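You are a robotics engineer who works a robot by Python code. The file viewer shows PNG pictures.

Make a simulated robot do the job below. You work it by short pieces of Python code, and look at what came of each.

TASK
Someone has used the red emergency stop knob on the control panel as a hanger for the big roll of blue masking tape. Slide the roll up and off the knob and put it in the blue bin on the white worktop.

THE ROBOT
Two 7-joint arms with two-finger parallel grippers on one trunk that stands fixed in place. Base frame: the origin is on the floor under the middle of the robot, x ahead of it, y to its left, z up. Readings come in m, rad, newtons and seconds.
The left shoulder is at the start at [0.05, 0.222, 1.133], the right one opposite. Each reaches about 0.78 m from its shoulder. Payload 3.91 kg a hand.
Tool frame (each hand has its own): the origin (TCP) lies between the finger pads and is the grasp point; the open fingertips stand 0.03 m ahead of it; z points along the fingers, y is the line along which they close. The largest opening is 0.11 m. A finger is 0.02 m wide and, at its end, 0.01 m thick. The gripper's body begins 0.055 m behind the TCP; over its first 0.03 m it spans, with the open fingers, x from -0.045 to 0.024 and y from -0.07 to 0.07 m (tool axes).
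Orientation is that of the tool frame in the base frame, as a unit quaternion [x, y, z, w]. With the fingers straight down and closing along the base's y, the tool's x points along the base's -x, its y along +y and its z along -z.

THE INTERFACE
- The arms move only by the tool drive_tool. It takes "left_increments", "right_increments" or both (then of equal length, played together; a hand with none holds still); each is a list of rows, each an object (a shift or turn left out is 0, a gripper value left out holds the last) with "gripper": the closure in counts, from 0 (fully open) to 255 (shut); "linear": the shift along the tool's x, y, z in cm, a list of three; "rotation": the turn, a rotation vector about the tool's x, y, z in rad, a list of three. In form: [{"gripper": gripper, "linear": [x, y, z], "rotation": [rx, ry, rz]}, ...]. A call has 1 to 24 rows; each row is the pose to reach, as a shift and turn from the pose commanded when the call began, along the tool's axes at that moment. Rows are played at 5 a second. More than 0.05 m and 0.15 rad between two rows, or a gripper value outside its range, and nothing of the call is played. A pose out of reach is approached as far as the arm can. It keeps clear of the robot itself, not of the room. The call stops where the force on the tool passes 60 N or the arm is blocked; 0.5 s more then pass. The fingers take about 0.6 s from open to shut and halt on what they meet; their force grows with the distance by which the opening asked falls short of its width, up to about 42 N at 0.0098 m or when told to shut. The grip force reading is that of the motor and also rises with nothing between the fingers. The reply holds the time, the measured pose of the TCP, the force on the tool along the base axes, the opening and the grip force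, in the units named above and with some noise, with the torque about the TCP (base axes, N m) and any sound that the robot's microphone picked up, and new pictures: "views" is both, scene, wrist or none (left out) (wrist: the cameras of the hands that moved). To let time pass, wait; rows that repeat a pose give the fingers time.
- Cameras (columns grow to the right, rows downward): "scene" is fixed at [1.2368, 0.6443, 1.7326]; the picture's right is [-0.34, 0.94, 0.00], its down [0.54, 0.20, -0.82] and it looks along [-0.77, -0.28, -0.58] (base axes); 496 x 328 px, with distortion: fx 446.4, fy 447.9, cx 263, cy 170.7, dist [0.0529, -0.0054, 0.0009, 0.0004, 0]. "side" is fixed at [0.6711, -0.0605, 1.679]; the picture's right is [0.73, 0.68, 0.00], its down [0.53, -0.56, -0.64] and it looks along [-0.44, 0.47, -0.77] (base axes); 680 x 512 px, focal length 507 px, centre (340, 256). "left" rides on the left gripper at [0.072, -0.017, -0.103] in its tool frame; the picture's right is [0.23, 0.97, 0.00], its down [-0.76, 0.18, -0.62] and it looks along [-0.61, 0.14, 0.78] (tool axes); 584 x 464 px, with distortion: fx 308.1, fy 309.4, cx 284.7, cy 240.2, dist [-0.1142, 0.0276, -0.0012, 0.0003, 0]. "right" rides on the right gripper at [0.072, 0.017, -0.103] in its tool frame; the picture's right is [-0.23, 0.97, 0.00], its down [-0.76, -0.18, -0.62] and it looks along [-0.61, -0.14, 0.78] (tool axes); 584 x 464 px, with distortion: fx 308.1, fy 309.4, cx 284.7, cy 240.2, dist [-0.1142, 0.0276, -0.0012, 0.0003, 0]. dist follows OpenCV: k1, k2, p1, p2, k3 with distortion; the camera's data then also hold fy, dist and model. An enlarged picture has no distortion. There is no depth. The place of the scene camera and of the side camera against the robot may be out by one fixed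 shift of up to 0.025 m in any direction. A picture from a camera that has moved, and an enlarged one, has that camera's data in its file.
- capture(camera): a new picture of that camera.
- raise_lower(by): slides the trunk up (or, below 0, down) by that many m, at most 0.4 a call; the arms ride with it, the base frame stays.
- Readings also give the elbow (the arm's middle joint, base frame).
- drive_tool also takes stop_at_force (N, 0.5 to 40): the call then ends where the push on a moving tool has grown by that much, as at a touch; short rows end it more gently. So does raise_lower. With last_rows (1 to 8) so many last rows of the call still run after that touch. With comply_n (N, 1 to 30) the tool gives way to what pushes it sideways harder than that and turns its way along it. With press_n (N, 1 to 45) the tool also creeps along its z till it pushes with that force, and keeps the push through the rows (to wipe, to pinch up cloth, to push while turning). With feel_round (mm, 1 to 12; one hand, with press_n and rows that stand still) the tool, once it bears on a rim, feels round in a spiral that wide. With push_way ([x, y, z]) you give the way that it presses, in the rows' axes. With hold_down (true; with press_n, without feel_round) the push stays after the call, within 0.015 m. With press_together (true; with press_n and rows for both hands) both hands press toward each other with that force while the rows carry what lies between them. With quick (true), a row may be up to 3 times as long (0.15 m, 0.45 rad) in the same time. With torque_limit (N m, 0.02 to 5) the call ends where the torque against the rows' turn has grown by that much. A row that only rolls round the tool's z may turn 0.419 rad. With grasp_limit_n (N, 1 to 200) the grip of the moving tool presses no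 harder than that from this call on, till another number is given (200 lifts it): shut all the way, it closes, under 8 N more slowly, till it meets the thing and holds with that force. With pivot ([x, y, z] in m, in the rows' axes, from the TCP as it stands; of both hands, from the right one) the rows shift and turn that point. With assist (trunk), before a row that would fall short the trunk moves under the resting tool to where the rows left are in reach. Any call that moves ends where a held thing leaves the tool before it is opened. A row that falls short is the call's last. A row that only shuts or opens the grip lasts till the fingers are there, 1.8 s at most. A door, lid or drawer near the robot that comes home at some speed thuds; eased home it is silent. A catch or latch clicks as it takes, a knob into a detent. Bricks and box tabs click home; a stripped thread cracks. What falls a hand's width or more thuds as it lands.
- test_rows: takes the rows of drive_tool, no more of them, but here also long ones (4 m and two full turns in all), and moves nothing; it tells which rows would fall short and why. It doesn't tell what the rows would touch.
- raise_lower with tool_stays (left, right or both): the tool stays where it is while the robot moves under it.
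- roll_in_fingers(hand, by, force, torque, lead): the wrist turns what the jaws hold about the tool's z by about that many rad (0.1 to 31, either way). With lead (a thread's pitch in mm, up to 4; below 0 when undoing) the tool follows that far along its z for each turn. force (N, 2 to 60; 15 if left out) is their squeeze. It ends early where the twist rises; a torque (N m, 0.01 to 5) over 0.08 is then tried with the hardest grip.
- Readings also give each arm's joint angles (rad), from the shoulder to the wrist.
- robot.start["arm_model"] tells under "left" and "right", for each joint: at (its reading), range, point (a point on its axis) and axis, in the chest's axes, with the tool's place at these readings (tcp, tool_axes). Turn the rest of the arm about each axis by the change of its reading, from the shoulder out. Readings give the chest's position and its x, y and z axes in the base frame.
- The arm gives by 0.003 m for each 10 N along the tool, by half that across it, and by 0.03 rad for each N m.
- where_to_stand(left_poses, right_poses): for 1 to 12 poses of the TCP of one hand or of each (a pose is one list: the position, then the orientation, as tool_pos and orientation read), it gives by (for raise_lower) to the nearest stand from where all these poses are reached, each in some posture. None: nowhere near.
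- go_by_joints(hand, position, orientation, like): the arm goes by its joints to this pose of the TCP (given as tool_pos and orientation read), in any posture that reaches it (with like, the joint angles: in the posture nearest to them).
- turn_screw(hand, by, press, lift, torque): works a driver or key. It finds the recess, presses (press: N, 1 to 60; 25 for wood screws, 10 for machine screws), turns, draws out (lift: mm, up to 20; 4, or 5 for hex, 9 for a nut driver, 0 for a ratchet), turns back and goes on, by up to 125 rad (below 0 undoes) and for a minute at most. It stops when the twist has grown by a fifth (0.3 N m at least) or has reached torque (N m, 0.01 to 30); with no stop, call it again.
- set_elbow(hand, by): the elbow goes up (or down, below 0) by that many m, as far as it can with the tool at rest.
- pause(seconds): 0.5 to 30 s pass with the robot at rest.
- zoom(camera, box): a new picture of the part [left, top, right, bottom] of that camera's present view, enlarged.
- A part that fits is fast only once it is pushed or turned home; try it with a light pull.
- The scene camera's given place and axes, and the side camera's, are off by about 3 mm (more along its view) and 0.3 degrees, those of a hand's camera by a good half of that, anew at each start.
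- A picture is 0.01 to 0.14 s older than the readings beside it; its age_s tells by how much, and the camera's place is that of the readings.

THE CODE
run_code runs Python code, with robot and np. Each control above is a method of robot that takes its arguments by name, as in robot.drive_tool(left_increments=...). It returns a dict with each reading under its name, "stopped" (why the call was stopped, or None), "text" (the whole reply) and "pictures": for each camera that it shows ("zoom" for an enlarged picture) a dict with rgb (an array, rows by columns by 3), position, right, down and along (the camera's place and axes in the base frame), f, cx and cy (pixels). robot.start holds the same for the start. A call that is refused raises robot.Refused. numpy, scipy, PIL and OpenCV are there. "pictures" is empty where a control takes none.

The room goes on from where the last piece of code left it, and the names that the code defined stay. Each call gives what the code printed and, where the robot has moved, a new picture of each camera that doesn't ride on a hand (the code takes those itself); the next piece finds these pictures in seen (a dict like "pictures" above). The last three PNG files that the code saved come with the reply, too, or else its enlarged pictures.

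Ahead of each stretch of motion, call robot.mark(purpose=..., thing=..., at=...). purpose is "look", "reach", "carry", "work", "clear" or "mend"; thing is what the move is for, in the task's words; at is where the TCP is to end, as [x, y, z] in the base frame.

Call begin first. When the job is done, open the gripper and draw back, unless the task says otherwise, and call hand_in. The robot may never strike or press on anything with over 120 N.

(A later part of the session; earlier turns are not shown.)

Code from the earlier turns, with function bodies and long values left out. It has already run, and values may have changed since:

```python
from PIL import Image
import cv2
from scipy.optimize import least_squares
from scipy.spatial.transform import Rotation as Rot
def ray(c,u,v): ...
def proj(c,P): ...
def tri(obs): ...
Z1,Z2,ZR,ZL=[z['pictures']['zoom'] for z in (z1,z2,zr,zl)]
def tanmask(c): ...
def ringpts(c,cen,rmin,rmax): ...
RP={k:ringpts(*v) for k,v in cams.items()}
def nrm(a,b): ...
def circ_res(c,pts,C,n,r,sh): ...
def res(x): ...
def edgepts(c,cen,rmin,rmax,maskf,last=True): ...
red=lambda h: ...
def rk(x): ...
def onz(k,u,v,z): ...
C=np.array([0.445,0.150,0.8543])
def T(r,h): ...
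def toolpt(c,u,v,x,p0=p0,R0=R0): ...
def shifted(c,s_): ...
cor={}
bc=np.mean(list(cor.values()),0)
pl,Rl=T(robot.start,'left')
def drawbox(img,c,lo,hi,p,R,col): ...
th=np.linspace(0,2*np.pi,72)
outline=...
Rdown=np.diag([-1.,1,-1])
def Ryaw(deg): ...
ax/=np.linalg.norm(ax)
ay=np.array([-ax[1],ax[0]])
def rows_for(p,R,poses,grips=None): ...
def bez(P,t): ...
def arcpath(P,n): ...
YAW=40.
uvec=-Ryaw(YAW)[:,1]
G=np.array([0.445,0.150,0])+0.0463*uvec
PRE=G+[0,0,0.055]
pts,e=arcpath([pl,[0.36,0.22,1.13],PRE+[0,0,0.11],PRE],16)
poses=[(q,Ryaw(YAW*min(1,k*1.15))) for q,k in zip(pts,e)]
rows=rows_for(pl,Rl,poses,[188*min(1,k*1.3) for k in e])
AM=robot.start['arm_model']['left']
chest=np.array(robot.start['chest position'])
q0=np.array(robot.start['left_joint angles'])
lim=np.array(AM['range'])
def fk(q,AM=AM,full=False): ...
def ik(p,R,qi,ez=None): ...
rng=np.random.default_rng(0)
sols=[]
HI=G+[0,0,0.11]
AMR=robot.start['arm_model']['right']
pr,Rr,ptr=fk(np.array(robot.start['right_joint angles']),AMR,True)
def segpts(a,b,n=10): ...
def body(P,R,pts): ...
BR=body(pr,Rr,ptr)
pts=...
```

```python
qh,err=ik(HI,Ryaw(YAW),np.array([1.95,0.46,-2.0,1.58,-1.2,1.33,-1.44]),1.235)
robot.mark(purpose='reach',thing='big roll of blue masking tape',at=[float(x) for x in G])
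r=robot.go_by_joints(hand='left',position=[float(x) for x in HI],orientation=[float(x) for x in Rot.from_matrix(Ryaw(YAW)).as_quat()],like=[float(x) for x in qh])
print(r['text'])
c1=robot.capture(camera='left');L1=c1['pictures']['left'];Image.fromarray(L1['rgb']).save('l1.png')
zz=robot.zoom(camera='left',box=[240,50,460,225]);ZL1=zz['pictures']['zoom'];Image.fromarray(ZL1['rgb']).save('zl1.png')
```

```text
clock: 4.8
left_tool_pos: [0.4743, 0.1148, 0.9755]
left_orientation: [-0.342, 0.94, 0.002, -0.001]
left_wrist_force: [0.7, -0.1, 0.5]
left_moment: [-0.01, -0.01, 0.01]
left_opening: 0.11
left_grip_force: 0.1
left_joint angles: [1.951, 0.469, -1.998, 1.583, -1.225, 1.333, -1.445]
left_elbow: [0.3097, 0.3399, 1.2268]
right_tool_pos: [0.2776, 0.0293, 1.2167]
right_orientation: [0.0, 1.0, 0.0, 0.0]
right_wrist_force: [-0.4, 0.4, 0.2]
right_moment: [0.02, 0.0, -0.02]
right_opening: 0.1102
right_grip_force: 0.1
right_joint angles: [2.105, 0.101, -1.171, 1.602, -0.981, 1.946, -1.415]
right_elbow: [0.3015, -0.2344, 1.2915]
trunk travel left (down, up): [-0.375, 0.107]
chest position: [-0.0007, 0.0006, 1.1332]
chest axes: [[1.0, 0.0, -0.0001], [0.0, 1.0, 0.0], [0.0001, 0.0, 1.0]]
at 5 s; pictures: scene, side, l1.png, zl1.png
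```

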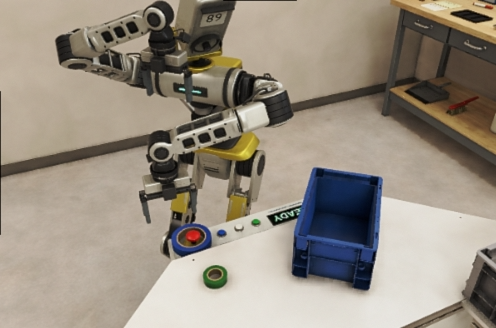

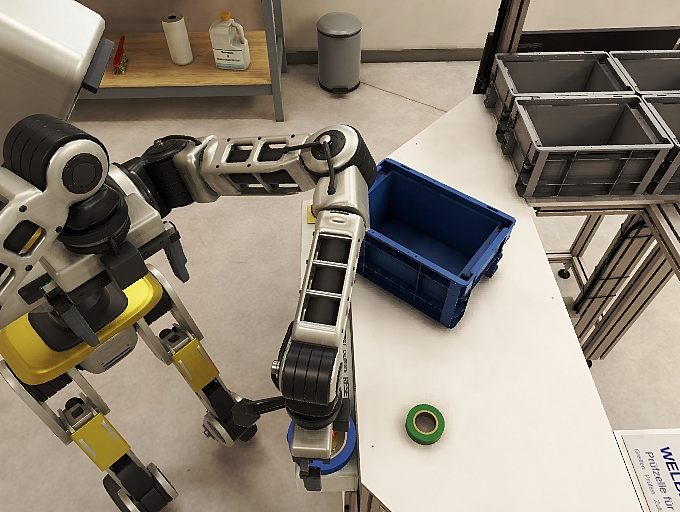

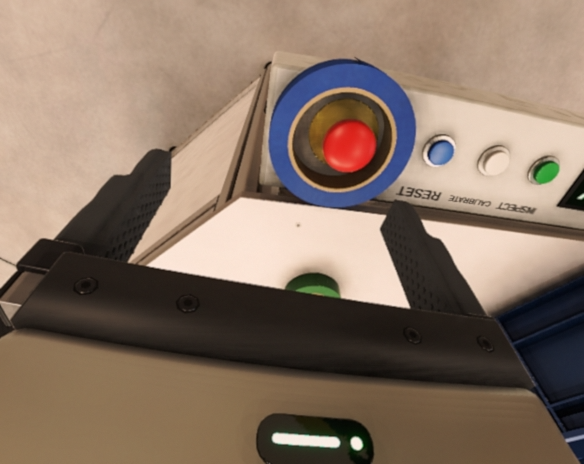

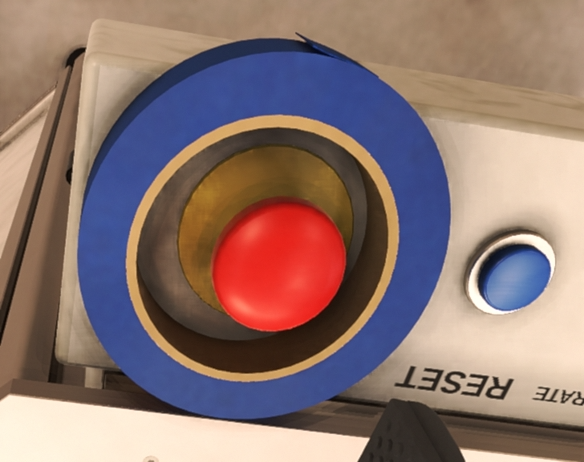

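```python
p1,R1=T(r,'left')
rp=ringpts(ZL1,(263,248),80,200);print(len(rp))
up=np.array([0,0,1.])
for rad in (0.0405,0.0408,0.041):
    q=least_squares(lambda x:circ_res(ZL1,rp,x,up,rad,np.zeros(3)),C,loss='soft_l1',f_scale=0.0003);print(rad,q.x,np.abs(q.fun).mean())
# joint fit of the two left-camera views, radius free
q=least_squares(lambda x:np.r_[circ_res(ZL1,rp,x[:3],up,x[3],np.zeros(3)),0.4*circ_res(ZL,RP['ZL'],x[:3],up,x[3],np.zeros(3))],[*C,0.0408]);print('joint',q.x,np.abs(q.fun).mean())
kp=edgepts(ZL1,(279,264),5,85,red)
q=least_squares(lambda x:circ_res(ZL1,kp,np.array([x[0],x[1],0.8575]),up,x[2],np.zeros(3)),[.44,.15,.02]);print('knob',q.x)
f1=robot.zoom(camera='left',box=[110,130,210,230])['pictures']['zoom'];f2=robot.zoom(camera='left',box=[360,180,460,280])['pictures']['zoom']
for n,c,sg in(('f1',f1,-1),('f2',f2,1)):
    im=np.ascontiguousarray(np.clip((c['rgb']/255.)**0.6*255,0,255).astype(np.uint8))
    drawbox(im,c,(-0.01,sg*0.055,0),(0.01,sg*0.065,0.03),*T(c1 if 'left_tool_pos' in c1 else r,'left'),(255,255,0))
    Image.fromarray(im).save(n+'.png')
```

```text
120
0.0405 [0.4473 0.1496 0.8559] 7.018595321983257e-05
0.0408 [0.4474 0.1503 0.8543] 7.07048497109259e-05
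0.041 [0.4475 0.1508 0.8532] 7.105076913397658e-05
joint [0.4475 0.1508 0.8532 0.041 ] 6.900855858084839e-05
knob [0.4438 0.1534 0.0203]
at 5 s; pictures: f1.png, f2.png
```

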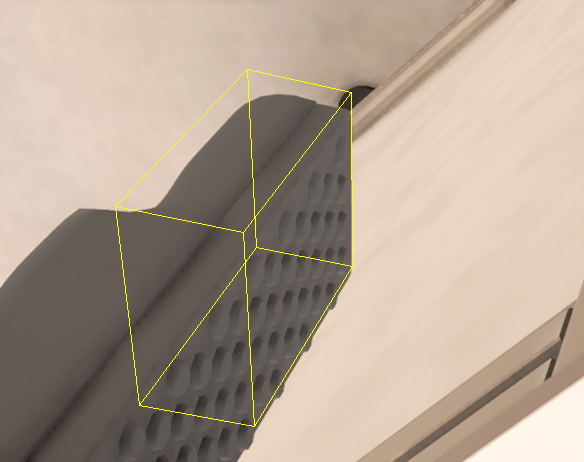

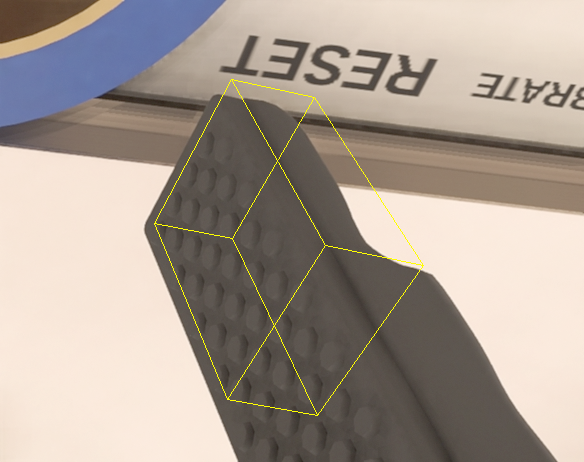

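```python
C=np.array([0.4468,0.1510,0.8538])
G=C+0.0463*uvec;G[2]=0.865
RG=Ryaw(YAW)
cmdp,cmdR=HI.copy(),RG.copy()
PRE=G+[0,0,0.037]
pts,e=arcpath([cmdp,PRE+[0,0,0.03],PRE],6)
rows=rows_for(cmdp,cmdR,[(q,RG) for q in pts],[80,150,188,188,188,188])
robot.mark(purpose='reach',thing='big roll of blue masking tape',at=[float(x) for x in G])
r=robot.drive_tool(left_increments=rows,views='wrist');print(r['text']);cmdp=PRE.copy()
ZL2=robot.zoom(camera='left',box=[215,70,515,310])['pictures']['zoom']
zs=robot.zoom(camera='scene',box=[140,190,240,270])
rp=ringpts(ZL2,(300,230),70,220);print(len(rp),PRE)
q=least_squares(lambda x:circ_res(ZL2,rp,x,up,0.041,np.zeros(3)),C,loss='soft_l1',f_scale=0.0002);print(q.x,np.median(np.abs(q.fun)))
p2,R2=T(r,'left');print('roll in tool',R2.T@(q.x-p2))
```

```text
clock: 6.4
left_tool_pos: [0.477, 0.1142, 0.9011]
left_orientation: [-0.342, 0.94, 0.001, -0.001]
left_wrist_force: [0.3, 0.2, -0.2]
left_moment: [0.0, -0.01, 0.0]
left_opening: 0.0285
left_grip_force: 0.2
left_joint angles: [1.812, 0.449, -2.053, 1.569, -1.335, 1.21, -1.422]
left_elbow: [0.3172, 0.3356, 1.1886]
right_tool_pos: [0.2775, 0.0294, 1.2166]
right_orientation: [0.0, 1.0, 0.0, 0.0]
right_wrist_force: [-0.5, -0.4, 0.1]
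right_moment: [-0.02, -0.02, -0.04]
right_opening: 0.1102
right_grip_force: 0.0
right_joint angles: [2.105, 0.101, -1.171, 1.602, -0.981, 1.946, -1.415]
right_elbow: [0.3045, -0.2348, 1.2901]
left joints allow a turn about the tool's z of: [1.571, -4.538]
trunk travel left (down, up): [-0.375, 0.107]
chest position: [-0.0008, 0.0006, 1.1332]
chest axes: [[1.0, 0.0, 0.0], [0.0, 1.0, 0.0], [0.0, 0.0, 1.0]]
92 [0.4766 0.1155 0.902 ]
[0.447  0.1506 0.8538] 6.371503317054855e-05
roll in tool [-0.0004  0.0471  0.0474]
at 6 s; pictures: scene, side, 027_zoom.png, 028_zoom.png
```

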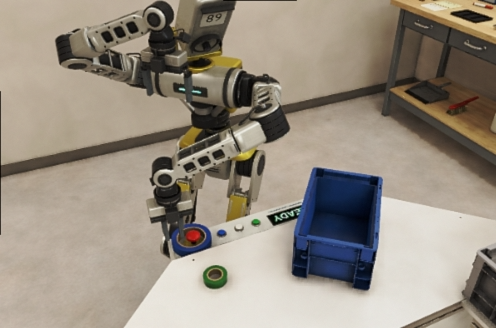

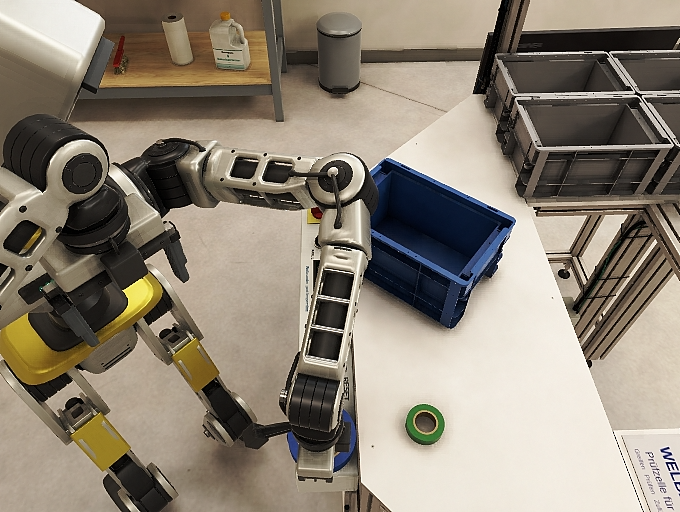

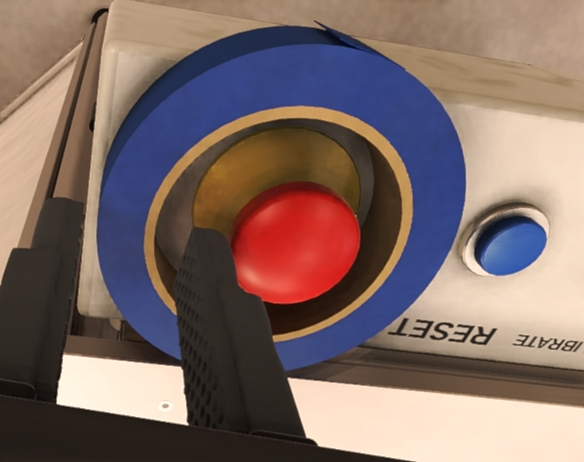

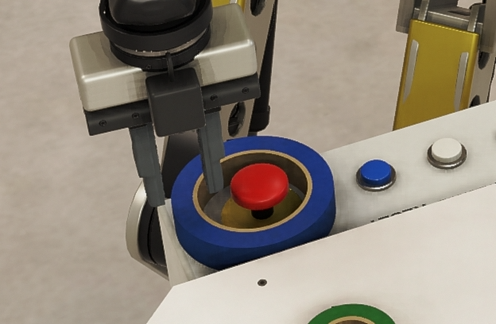

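```python
G2=G+RG@np.array([0,0.0003,0]);G2[2]=0.8655
pts=[cmdp+(G2-cmdp)*k for k in(0.25,0.5,0.75,1.0)]
r=robot.drive_tool(left_increments=rows_for(cmdp,cmdR,[(q,RG) for q in pts]),stop_at_force=4)
print(r['stopped'],r['left_tool_pos'],r['left_wrist_force'])
if r['stopped'] is None:
    cmdp=G2.copy()
    r=robot.drive_tool(left_increments=[{'gripper':255}],grasp_limit_n=30)
    print(r['text'])
ZL3=robot.zoom(camera='left',box=[200,100,560,390])['pictures']['zoom']
zs=robot.zoom(camera='scene',box=[140,190,240,270])
```

```text
None [0.4767, 0.1154, 0.8662] [0.6, 0.2, 0.0]
clock: 9.0
left_tool_pos: [0.4772, 0.1163, 0.8646]
left_orientation: [-0.342, 0.94, 0.0, -0.001]
left_wrist_force: [-0.4, -0.1, 0.5]
left_mean force: [-0.18, -0.11, 0.24]
left_moment: [-0.04, -0.05, -0.02]
left_opening: 0.0188
left_grip_force: 28.7
left_joint angles: [1.752, 0.429, -2.098, 1.548, -1.375, 1.133, -1.415]
left_elbow: [0.3262, 0.3283, 1.1746]
right_tool_pos: [0.2775, 0.0294, 1.2167]
right_orientation: [0.0, 1.0, 0.0, 0.0]
right_wrist_force: [0.4, -0.3, -0.1]
right_mean force: [-0.18, -0.17, 0.23]
right_moment: [0.0, 0.0, -0.01]
right_opening: 0.1102
right_grip_force: 0.1
right_joint angles: [2.103, 0.101, -1.171, 1.606, -0.981, 1.944, -1.414]
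right_elbow: [0.303, -0.2342, 1.2929]
left joints allow a turn about the tool's z of: [1.571, -4.538]
trunk travel left (down, up): [-0.375, 0.107]
chest position: [-0.0005, 0.0005, 1.1344]
chest axes: [[1.0, 0.0, 0.0], [0.0, 1.0, 0.0], [0.0, 0.0, 1.0]]
at 9 s; pictures: scene, side, 032_zoom.png, 033_zoom.png
```

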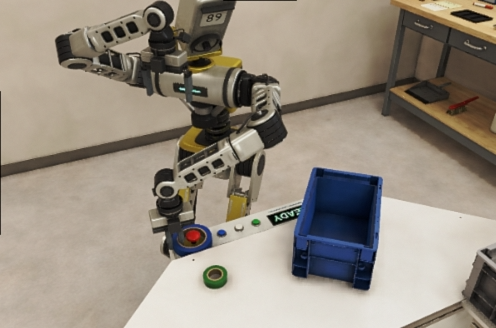

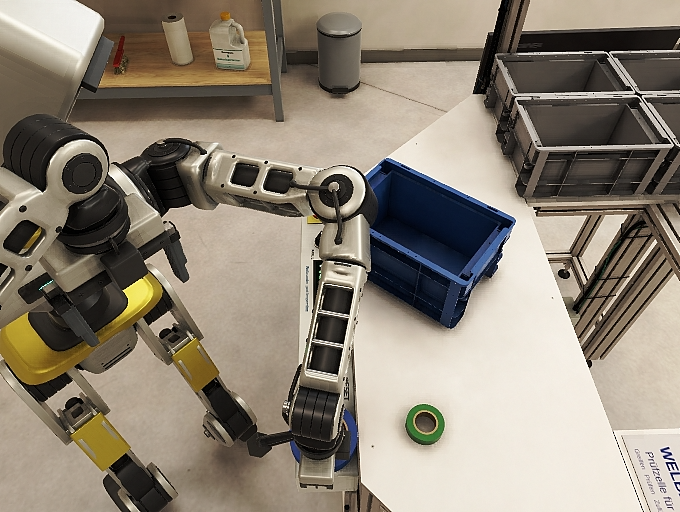

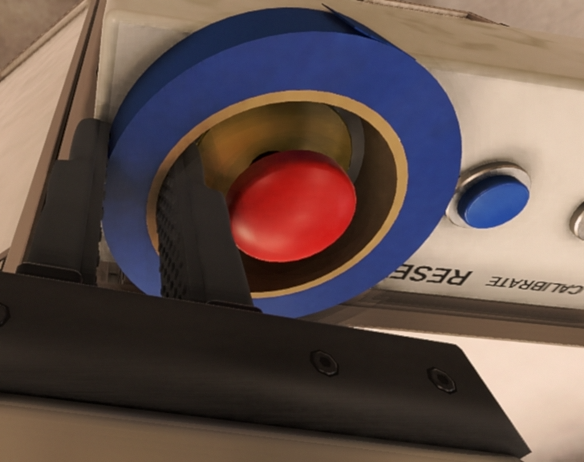

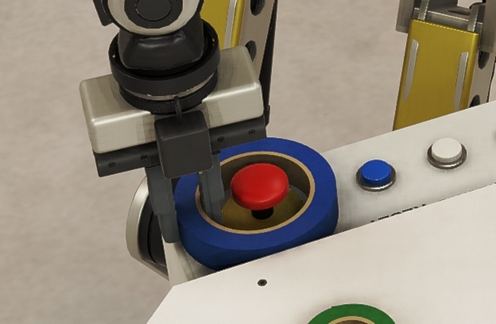

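```python
pg,Rg_=T(r,'left')
for d in (115,120,125,130,135):
    P=outline@Ryaw(d)[:2,:2].T;a=P@ax;b=P@ay
    tcp=bc[:2]-ax*(a.max()+a.min())/2-ay*(b.max()+b.min())/2
    print(d,round((0.243-np.ptp(a))/2,4),round((0.164-np.ptp(b))/2,4),tcp)
YP=125.;RP_=Ryaw(YP)
P=outline@RP_[:2,:2].T;a=P@ax;b=P@ay
tcp=bc[:2]-ax*(a.max()+a.min())/2-ay*(b.max()+b.min())/2
OVER=np.array([*tcp,1.07]);PLACE=np.array([*tcp,0.89])
lift=[cmdp+[0,0,h] for h in(0.005,0.016,0.033,0.055)]
a0=lift[-1]
ts=np.linspace(0,1,500);X=np.array([bez([a0,a0+[0,0,0.14],[0.43,0.27,1.10],OVER+[0.03,-0.10,0.02],OVER],t) for t in ts])
L=np.r_[0,np.cumsum(np.linalg.norm(np.diff(X,axis=0),axis=1))]
w=np.array([.027,.032,.036]+[.04]*9+[.035,.028,.02,.012,.005]);sN=np.cumsum(w)/w.sum()
pts=[np.array([np.interp(k*L[-1],L,X[:,j]) for j in range(3)]) for k in sN]
wy=np.array([0.15,0.5,.85]+[1]*10+[.85,.6,.35,.1]);yw=YAW+(YP-YAW)*np.cumsum(wy)/wy.sum()
poses=[(q,RG) for q in lift]+[(q,Ryaw(y)) for q,y in zip(pts,yw)]
for q,Q in poses: print(q.round(3),(q+Q@[0,0.0465,0.036]).round(3))
print(L[-1],np.radians(np.diff(yw)).max())
rows=rows_for(cmdp,cmdR,poses)
print(robot.test_rows(left_increments=rows+rows_for(cmdp,cmdR,[(PLACE,RP_)]))['text'])
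```

```text
115 0.0357 0.0093 [0.3424 0.5646]
120 0.033 0.011 [0.3383 0.5626]
125 0.0307 0.0125 [0.3344 0.5596]
130 0.0289 0.0133 [0.3309 0.5553]
135 0.0276 0.0117 [0.3272 0.5537]
[0.476 0.116 0.87 ] [0.446 0.151 0.834]
[0.476 0.116 0.882] [0.446 0.151 0.846]
[0.476 0.116 0.899] [0.446 0.151 0.862]
[0.476 0.116 0.921] [0.446 0.151 0.885]
[0.476 0.118 0.947] [0.445 0.153 0.911]
[0.473 0.127 0.977] [0.441 0.161 0.941]
[0.467 0.146 1.006] [0.432 0.176 0.97 ]
[0.458 0.174 1.032] [0.42  0.2   0.996]
[0.448 0.207 1.051] [0.407 0.229 1.015]
[0.436 0.243 1.064] [0.393 0.26  1.028]
[0.425 0.279 1.073] [0.38  0.292 1.037]
[0.413 0.316 1.079] [0.367 0.324 1.043]
[0.401 0.354 1.083] [0.354 0.356 1.047]
[0.388 0.391 1.084] [0.342 0.388 1.048]
[0.376 0.429 1.084] [0.33  0.421 1.048]
[0.364 0.466 1.082] [0.319 0.453 1.046]
[0.353 0.499 1.079] [0.311 0.481 1.043]
[0.345 0.525 1.076] [0.304 0.503 1.04 ]
[0.339 0.544 1.073] [0.3   0.519 1.037]
[0.336 0.555 1.071] [0.297 0.529 1.035]
[0.334 0.56  1.07 ] [0.296 0.533 1.034]
0.5474118715747606 0.11071118389516274
every row is in reach
at 9 s; pictures: scene, side
```

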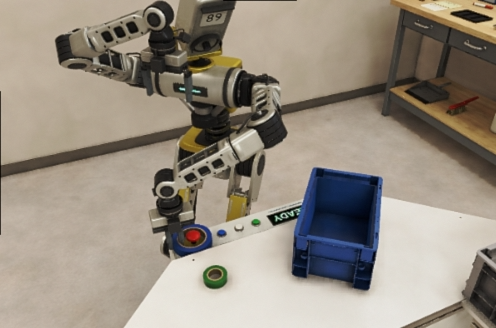

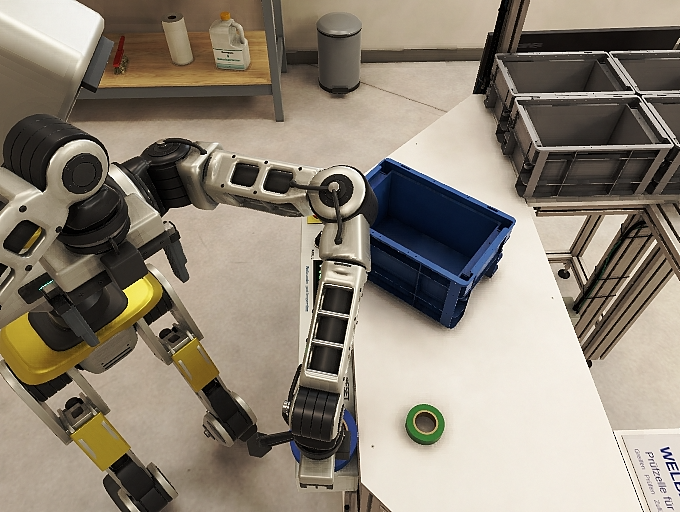

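```python
robot.mark(purpose='carry',thing='big roll of blue masking tape',at=[float(x) for x in PLACE])
r=robot.drive_tool(left_increments=rows,views='wrist');print(r['text'])
if r['stopped'] is None: cmdp,cmdR=OVER.copy(),RP_.copy()
L4=r['pictures']['left'];Image.fromarray(L4['rgb']).save('l4.png')
z5=robot.zoom(camera='side',box=[270,110,540,340]);Image.fromarray(z5['pictures']['zoom']['rgb']).save('z5.png')
z6=robot.zoom(camera='side',box=[270,385,380,495]);Image.fromarray(z6['pictures']['zoom']['rgb']).save('z6.png')
```

```text
clock: 13.6
left_tool_pos: [0.3337, 0.5596, 1.0709]
left_orientation: [0.888, -0.46, 0.001, -0.001]
left_wrist_force: [0.3, 0.5, -1.4]
left_moment: [0.06, -0.06, -0.01]
left_opening: 0.0185
left_grip_force: 28.1
left_joint angles: [2.435, 1.552, -2.026, 1.484, -1.595, 1.977, -1.033]
left_elbow: [0.0716, 0.5204, 1.1472]
right_tool_pos: [0.2775, 0.0294, 1.2166]
right_orientation: [0.0, 1.0, 0.0, 0.0]
right_wrist_force: [-1.0, 0.5, 0.5]
right_moment: [0.0, 0.03, 0.04]
right_opening: 0.1102
right_grip_force: 0.1
right_joint angles: [2.103, 0.101, -1.171, 1.604, -0.981, 1.944, -1.414]
right_elbow: [0.303, -0.2342, 1.2929]
left joints allow a turn about the tool's z of: [1.92, -4.014]
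trunk travel left (down, up): [-0.375, 0.107]
chest position: [-0.0005, 0.0006, 1.1343]
chest axes: [[1.0, 0.0, 0.0], [0.0, 1.0, -0.0001], [0.0, 0.0001, 1.0]]
at 14 s; pictures: scene, side, l4.png, z5.png, z6.png
```

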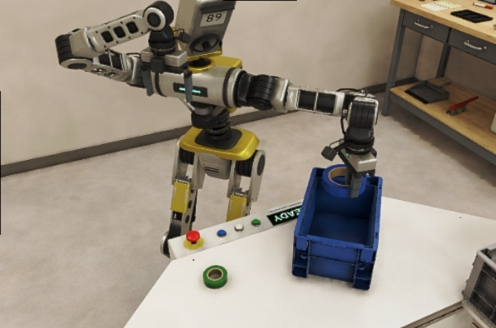

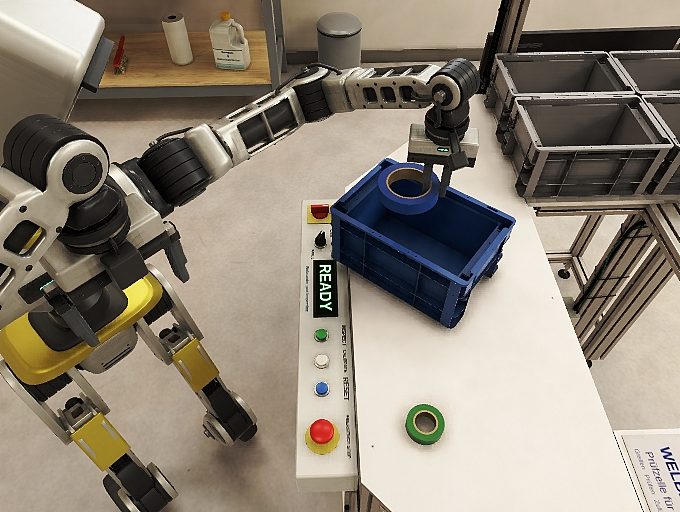

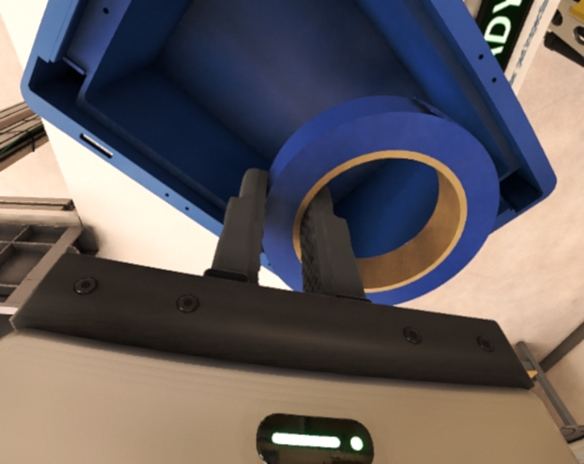

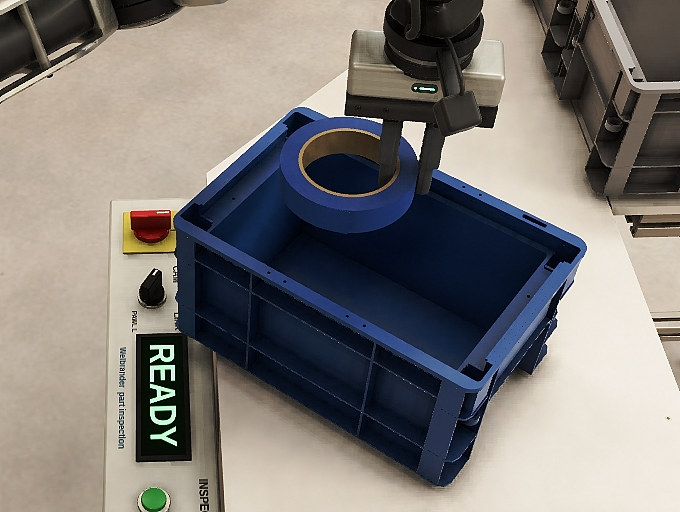

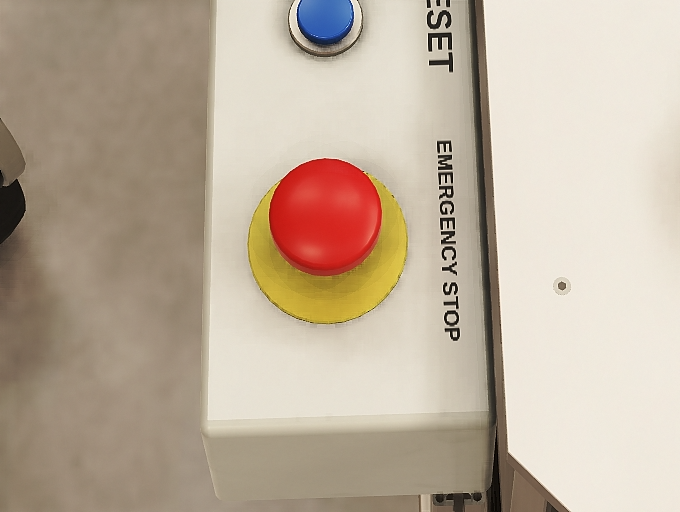

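```python
p4,R4=T(r,'left')
def onplane(c,u,v,z):
    o,d=ray(c,u,v);return o+d*(z-o[2])/d[2]
def binxy(P): return np.array([(P[:2]-bc[:2])@ax,(P[:2]-bc[:2])@ay])
im=np.ascontiguousarray(np.clip((L4['rgb']/255.)**0.6*255,0,255).astype(np.uint8));im=cv2.resize(im,None,fx=2,fy=2,interpolation=cv2.INTER_CUBIC)
def rect(hx,hy,z):
    cs=[(-hx,-hy),(hx,-hy),(hx,hy),(-hx,hy),(-hx,-hy)]
    return np.array([[*(bc[:2]+ax*(a[0]+(b[0]-a[0])*t)+ay*(a[1]+(b[1]-a[1])*t)),z] for a,b in zip(cs,cs[1:]) for t in np.linspace(0,1,40)])
for rc,col in((rect(.147,.098,.996),(255,255,0)),(rect(.1215,.082,.982),(0,255,0)),(rect(.1215,.080,.854),(255,0,0))):
    for u,v in proj(L4,rc):
        if 0<u<584 and 0<v<464: cv2.circle(im,(int(u*2+.5),int(v*2+.5)),1,col,-1)
Image.fromarray(im).save('ov.png')
def track(q,targets):
    q=np.array(q,float);out=[]
    for p,R in targets:
        for it in range(6):
            P,Rt=fk(q);e_=np.r_[p-P,Rot.from_matrix(R@Rt.T).as_rotvec()]
            J=np.zeros((6,7))
            for i in range(7):
                dq=q.copy();dq[i]+=1e-5;P2,R2_=fk(dq);J[:,i]=np.r_[P2-P,Rot.from_matrix(R2_@Rt.T).as_rotvec()]/1e-5
            q=q+np.linalg.pinv(J)@e_
        out.append(q.copy())
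    return out
qs=track([1.752,0.429,-2.098,1.548,-1.375,1.133,-1.415],poses);print('model of the carry',qs[-1].round(2),fk(qs[-1],full=True)[2][3])
qs=track(r['left_joint angles'],[(OVER+(PLACE-OVER)*t,RP_) for t in np.linspace(0,1,10)])
for q in qs[::3]:
    pts=fk(q,full=True)[2];print(q.round(2),pts[3].round(3),pts[4].round(3),pts[5].round(3))
z7=robot.zoom(camera='scene',box=[220,60,400,210]);Image.fromarray(z7['pictures']['zoom']['rgb']).resize((992,int(z7['pictures']['zoom']['rgb'].shape[0]*2))).save('z7.png')
```

```text
model of the carry [ 2.56  1.55 -2.16  1.48 -1.59  1.97 -1.03] [0.0717 0.52   1.1472]
[ 2.43  1.55 -2.03  1.48 -1.59  1.98 -1.03] [0.072 0.52  1.146] [0.155 0.546 1.182] [0.334 0.56  1.26 ]
[ 2.36  1.62 -2.1   1.55 -1.61  1.83 -1.03] [0.058 0.521 1.127] [0.146 0.547 1.15 ] [0.334 0.56  1.2  ]
[ 2.28  1.66 -2.2   1.58 -1.63  1.65 -1.03] [0.049 0.521 1.118] [0.14  0.547 1.124] [0.334 0.56  1.14 ]
[ 2.2   1.65 -2.33  1.56 -1.61  1.44 -1.03] [0.051 0.521 1.117] [0.141 0.547 1.105] [0.334 0.56  1.08 ]
at 14 s; pictures: ov.png, z7.png
```

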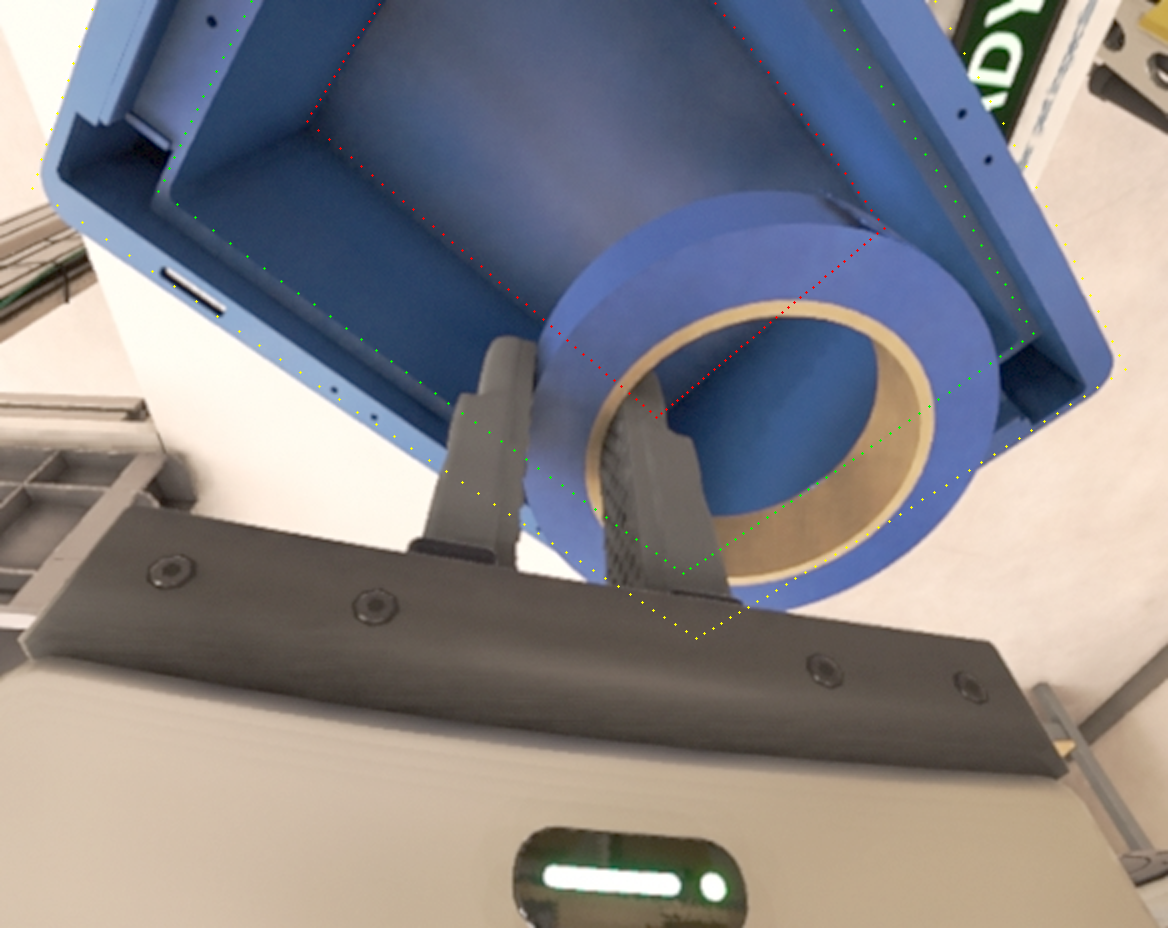

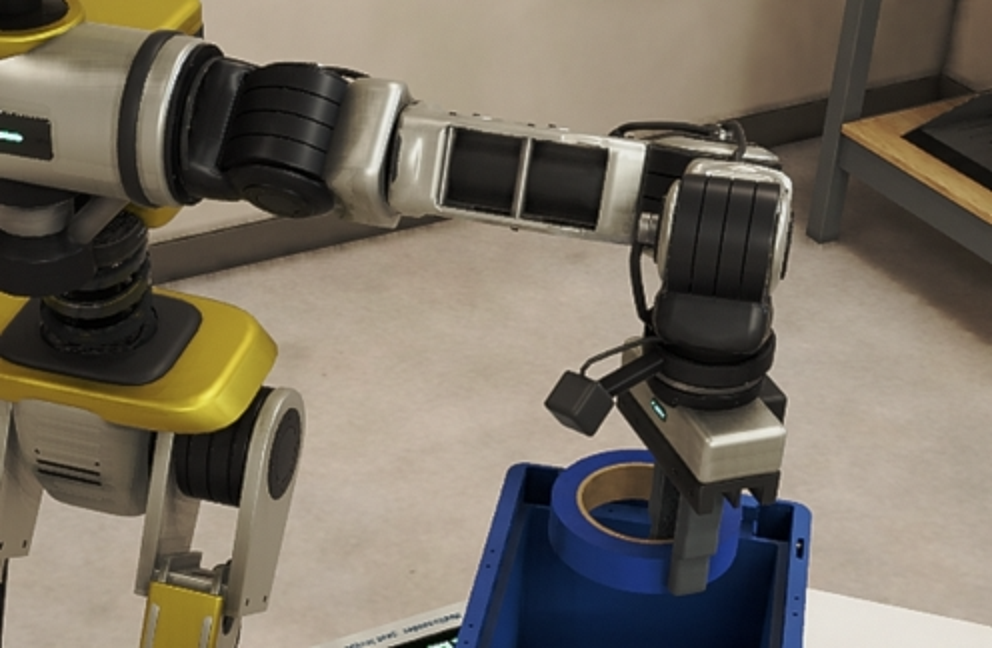

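```python
PLACE=np.array([*(tcp-0.003*ay),0.89]);NEAR=PLACE.copy();NEAR[2]=0.904
robot.mark(purpose='carry',thing='big roll of blue masking tape',at=[float(x) for x in PLACE])
pts,e=arcpath([cmdp,[*PLACE[:2],1.05],NEAR],9)
r=robot.drive_tool(left_increments=rows_for(cmdp,cmdR,[(q,RP_) for q in pts]))
print(r['stopped'],r['left_tool_pos'],r['left_wrist_force'],r['left_elbow'])
if r['stopped'] is None and np.linalg.norm(np.array(r['left_wrist_force'])-[0,0,-1.3])<3:
    cmdp=NEAR.copy()
    r=robot.drive_tool(left_increments=[{'linear':[0,0,0.2*k]} for k in range(1,12)],stop_at_force=2.5,views='wrist')
    print(r['text'])
    Image.fromarray(r['pictures']['left']['rgb']).save('l5.png')
z5=robot.zoom(camera='side',box=[300,130,540,340]);Image.fromarray(z5['pictures']['zoom']['rgb']).save('z5.png')
```

```text
None [0.3342, 0.5574, 0.904] [-0.6, 0.3, -0.5] [0.0495, 0.5214, 1.1195]
clock: 18.1
left_tool_pos: [0.3354, 0.5555, 0.8901]
left_orientation: [0.888, -0.46, 0.001, 0.0]
left_wrist_force: [0.9, 0.3, 0.9]
left_moment: [-0.09, 0.01, 0.02]
left_opening: 0.0185
left_grip_force: 28.4
left_joint angles: [2.087, 1.642, -2.225, 1.573, -1.607, 1.431, -1.014]
left_elbow: [0.05, 0.5193, 1.1207]
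right_tool_pos: [0.2775, 0.0293, 1.2166]
right_orientation: [0.0, 1.0, 0.0, 0.0]
right_wrist_force: [0.9, -0.1, -0.5]
right_moment: [0.0, -0.01, 0.0]
right_opening: 0.1102
right_grip_force: 0.1
right_joint angles: [2.103, 0.101, -1.171, 1.604, -0.981, 1.944, -1.414]
right_elbow: [0.303, -0.2342, 1.2929]
left joints allow a turn about the tool's z of: [1.92, -4.014]
trunk travel left (down, up): [-0.376, 0.107]
chest position: [-0.0005, 0.0005, 1.1343]
chest axes: [[1.0, 0.0, 0.0], [0.0, 1.0, 0.0], [0.0, 0.0, 1.0]]
stopped in row 9 (left hand): the force on the tool changed by as much as was asked; the commanded pose now lies on the row's line, as far along as the tool got
at 18 s; pictures: scene, side, l5.png, z5.png
```

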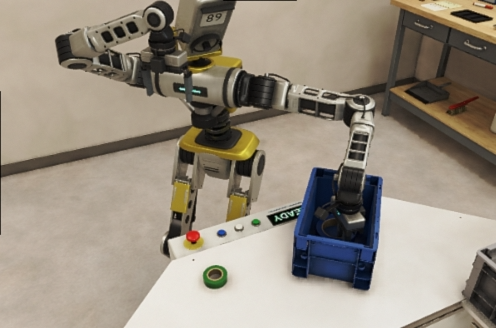

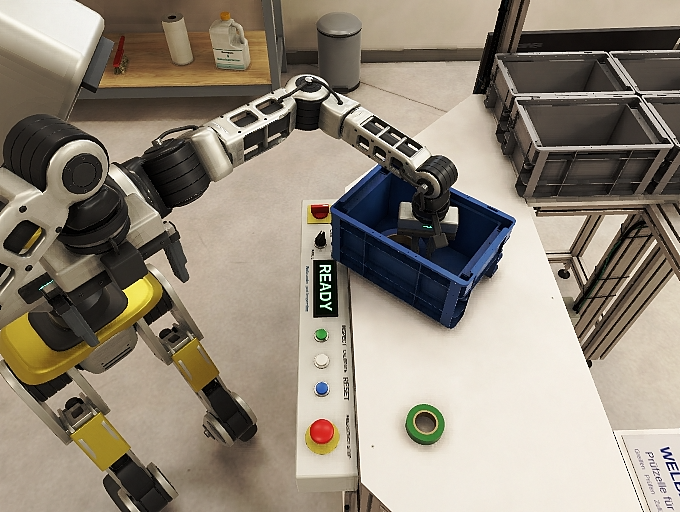

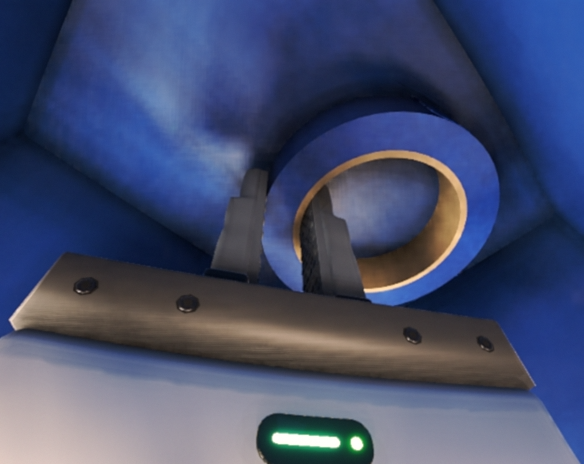

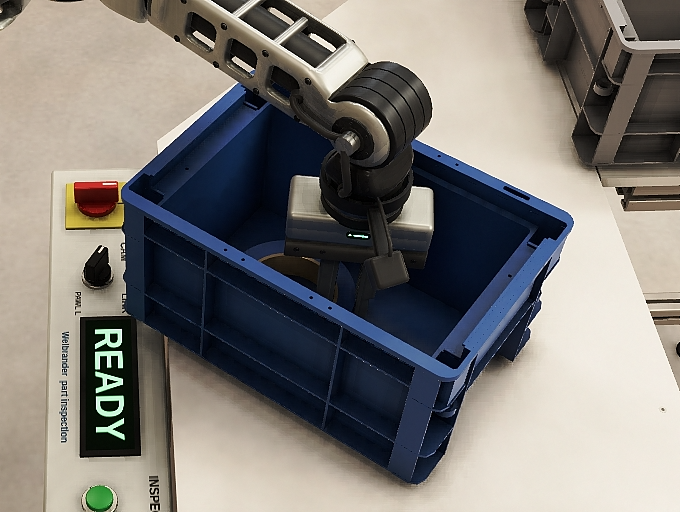

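```python
p5,R5=T(r,'left')
robot.mark(purpose='clear',thing='big roll of blue masking tape',at=[float(p5[0]),float(p5[1]),float(p5[2]+0.23)])
r=robot.drive_tool(left_increments=[{'gripper':160}])
print(r['stopped'],r['left_opening'],r['left_wrist_force'])
if r['left_opening']>0.035:
    hs=[0.8,2.6,5.4,9,12.8,16.4,19.4,21.6,22.7,23]
    gs=[160]*6+[110,50,0,0]
    r=robot.drive_tool(left_increments=[{'linear':[0,0,-h],'gripper':g} for h,g in zip(hs,gs)],views='wrist')
    print(r['text'])
    Image.fromarray(r['pictures']['left']['rgb']).save('l6.png')
z8=robot.zoom(camera='side',box=[270,140,540,500]);Image.fromarray(z8['pictures']['zoom']['rgb']).save('z8.png')
z9=robot.zoom(camera='scene',box=[155,150,400,300]);Image.fromarray(z9['pictures']['zoom']['rgb']).save('z9.png')
```

```text
None 0.0414 [0.5, -0.6, -0.3]
clock: 22.0
left_tool_pos: [0.3356, 0.5559, 1.1206]
left_orientation: [0.886, -0.463, 0.001, 0.002]
left_wrist_force: [0.0, 0.5, -0.4]
left_moment: [-0.01, 0.03, 0.03]
left_opening: 0.1103
left_grip_force: 0.1
left_joint angles: [2.889, 1.419, -2.454, 1.393, -1.487, 2.021, -1.049]
left_elbow: [0.0792, 0.5177, 1.1847]
right_tool_pos: [0.2774, 0.0293, 1.2168]
right_orientation: [-0.001, 1.0, 0.0, 0.0]
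right_wrist_force: [0.2, -0.3, -0.3]
right_moment: [0.02, -0.04, 0.0]
right_opening: 0.1102
right_grip_force: 0.0
right_joint angles: [2.107, 0.099, -1.169, 1.599, -0.979, 1.948, -1.415]
right_elbow: [0.3032, -0.2349, 1.2898]
left joints allow a turn about the tool's z of: [1.92, -4.014]
trunk travel left (down, up): [-0.376, 0.107]
chest position: [0.0, -0.0005, 1.1331]
chest axes: [[1.0, 0.0, 0.0001], [0.0, 1.0, 0.0], [-0.0001, 0.0, 1.0]]
at 22 s; pictures: scene, side, l6.png, z8.png, z9.png
```

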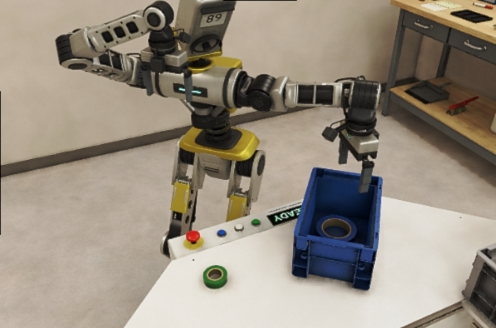

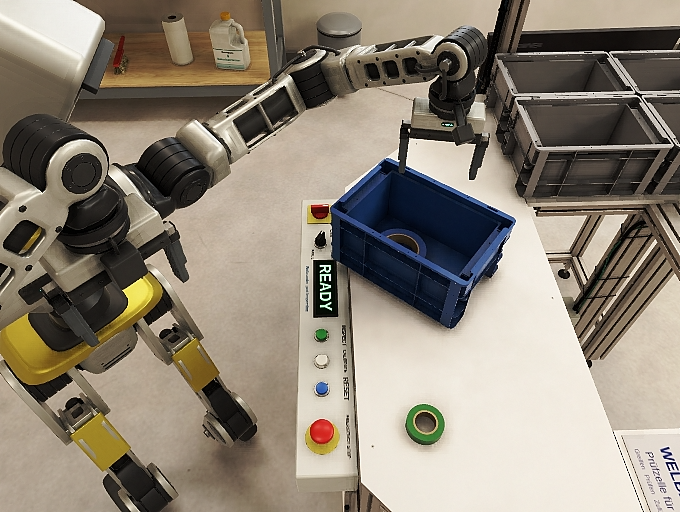

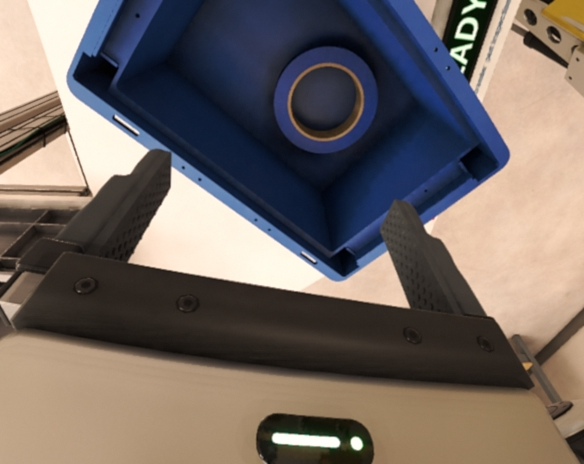

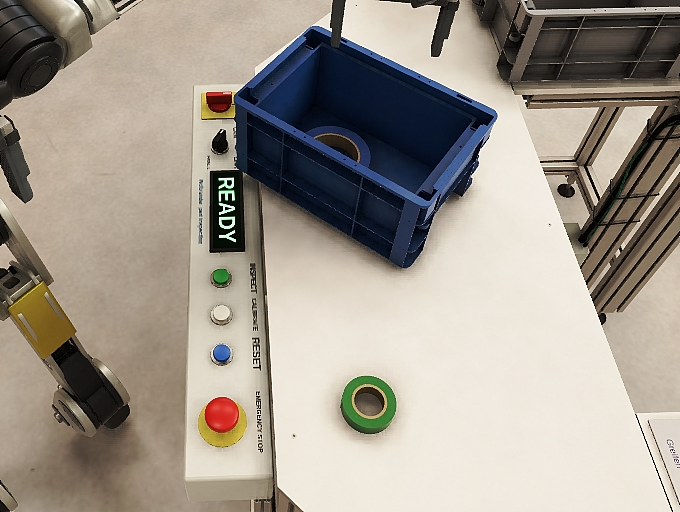

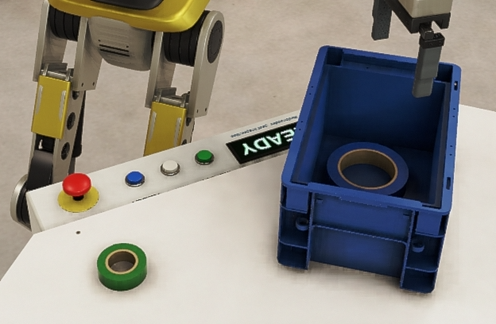

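Request:
hand_in()

```text
Handed in.
```

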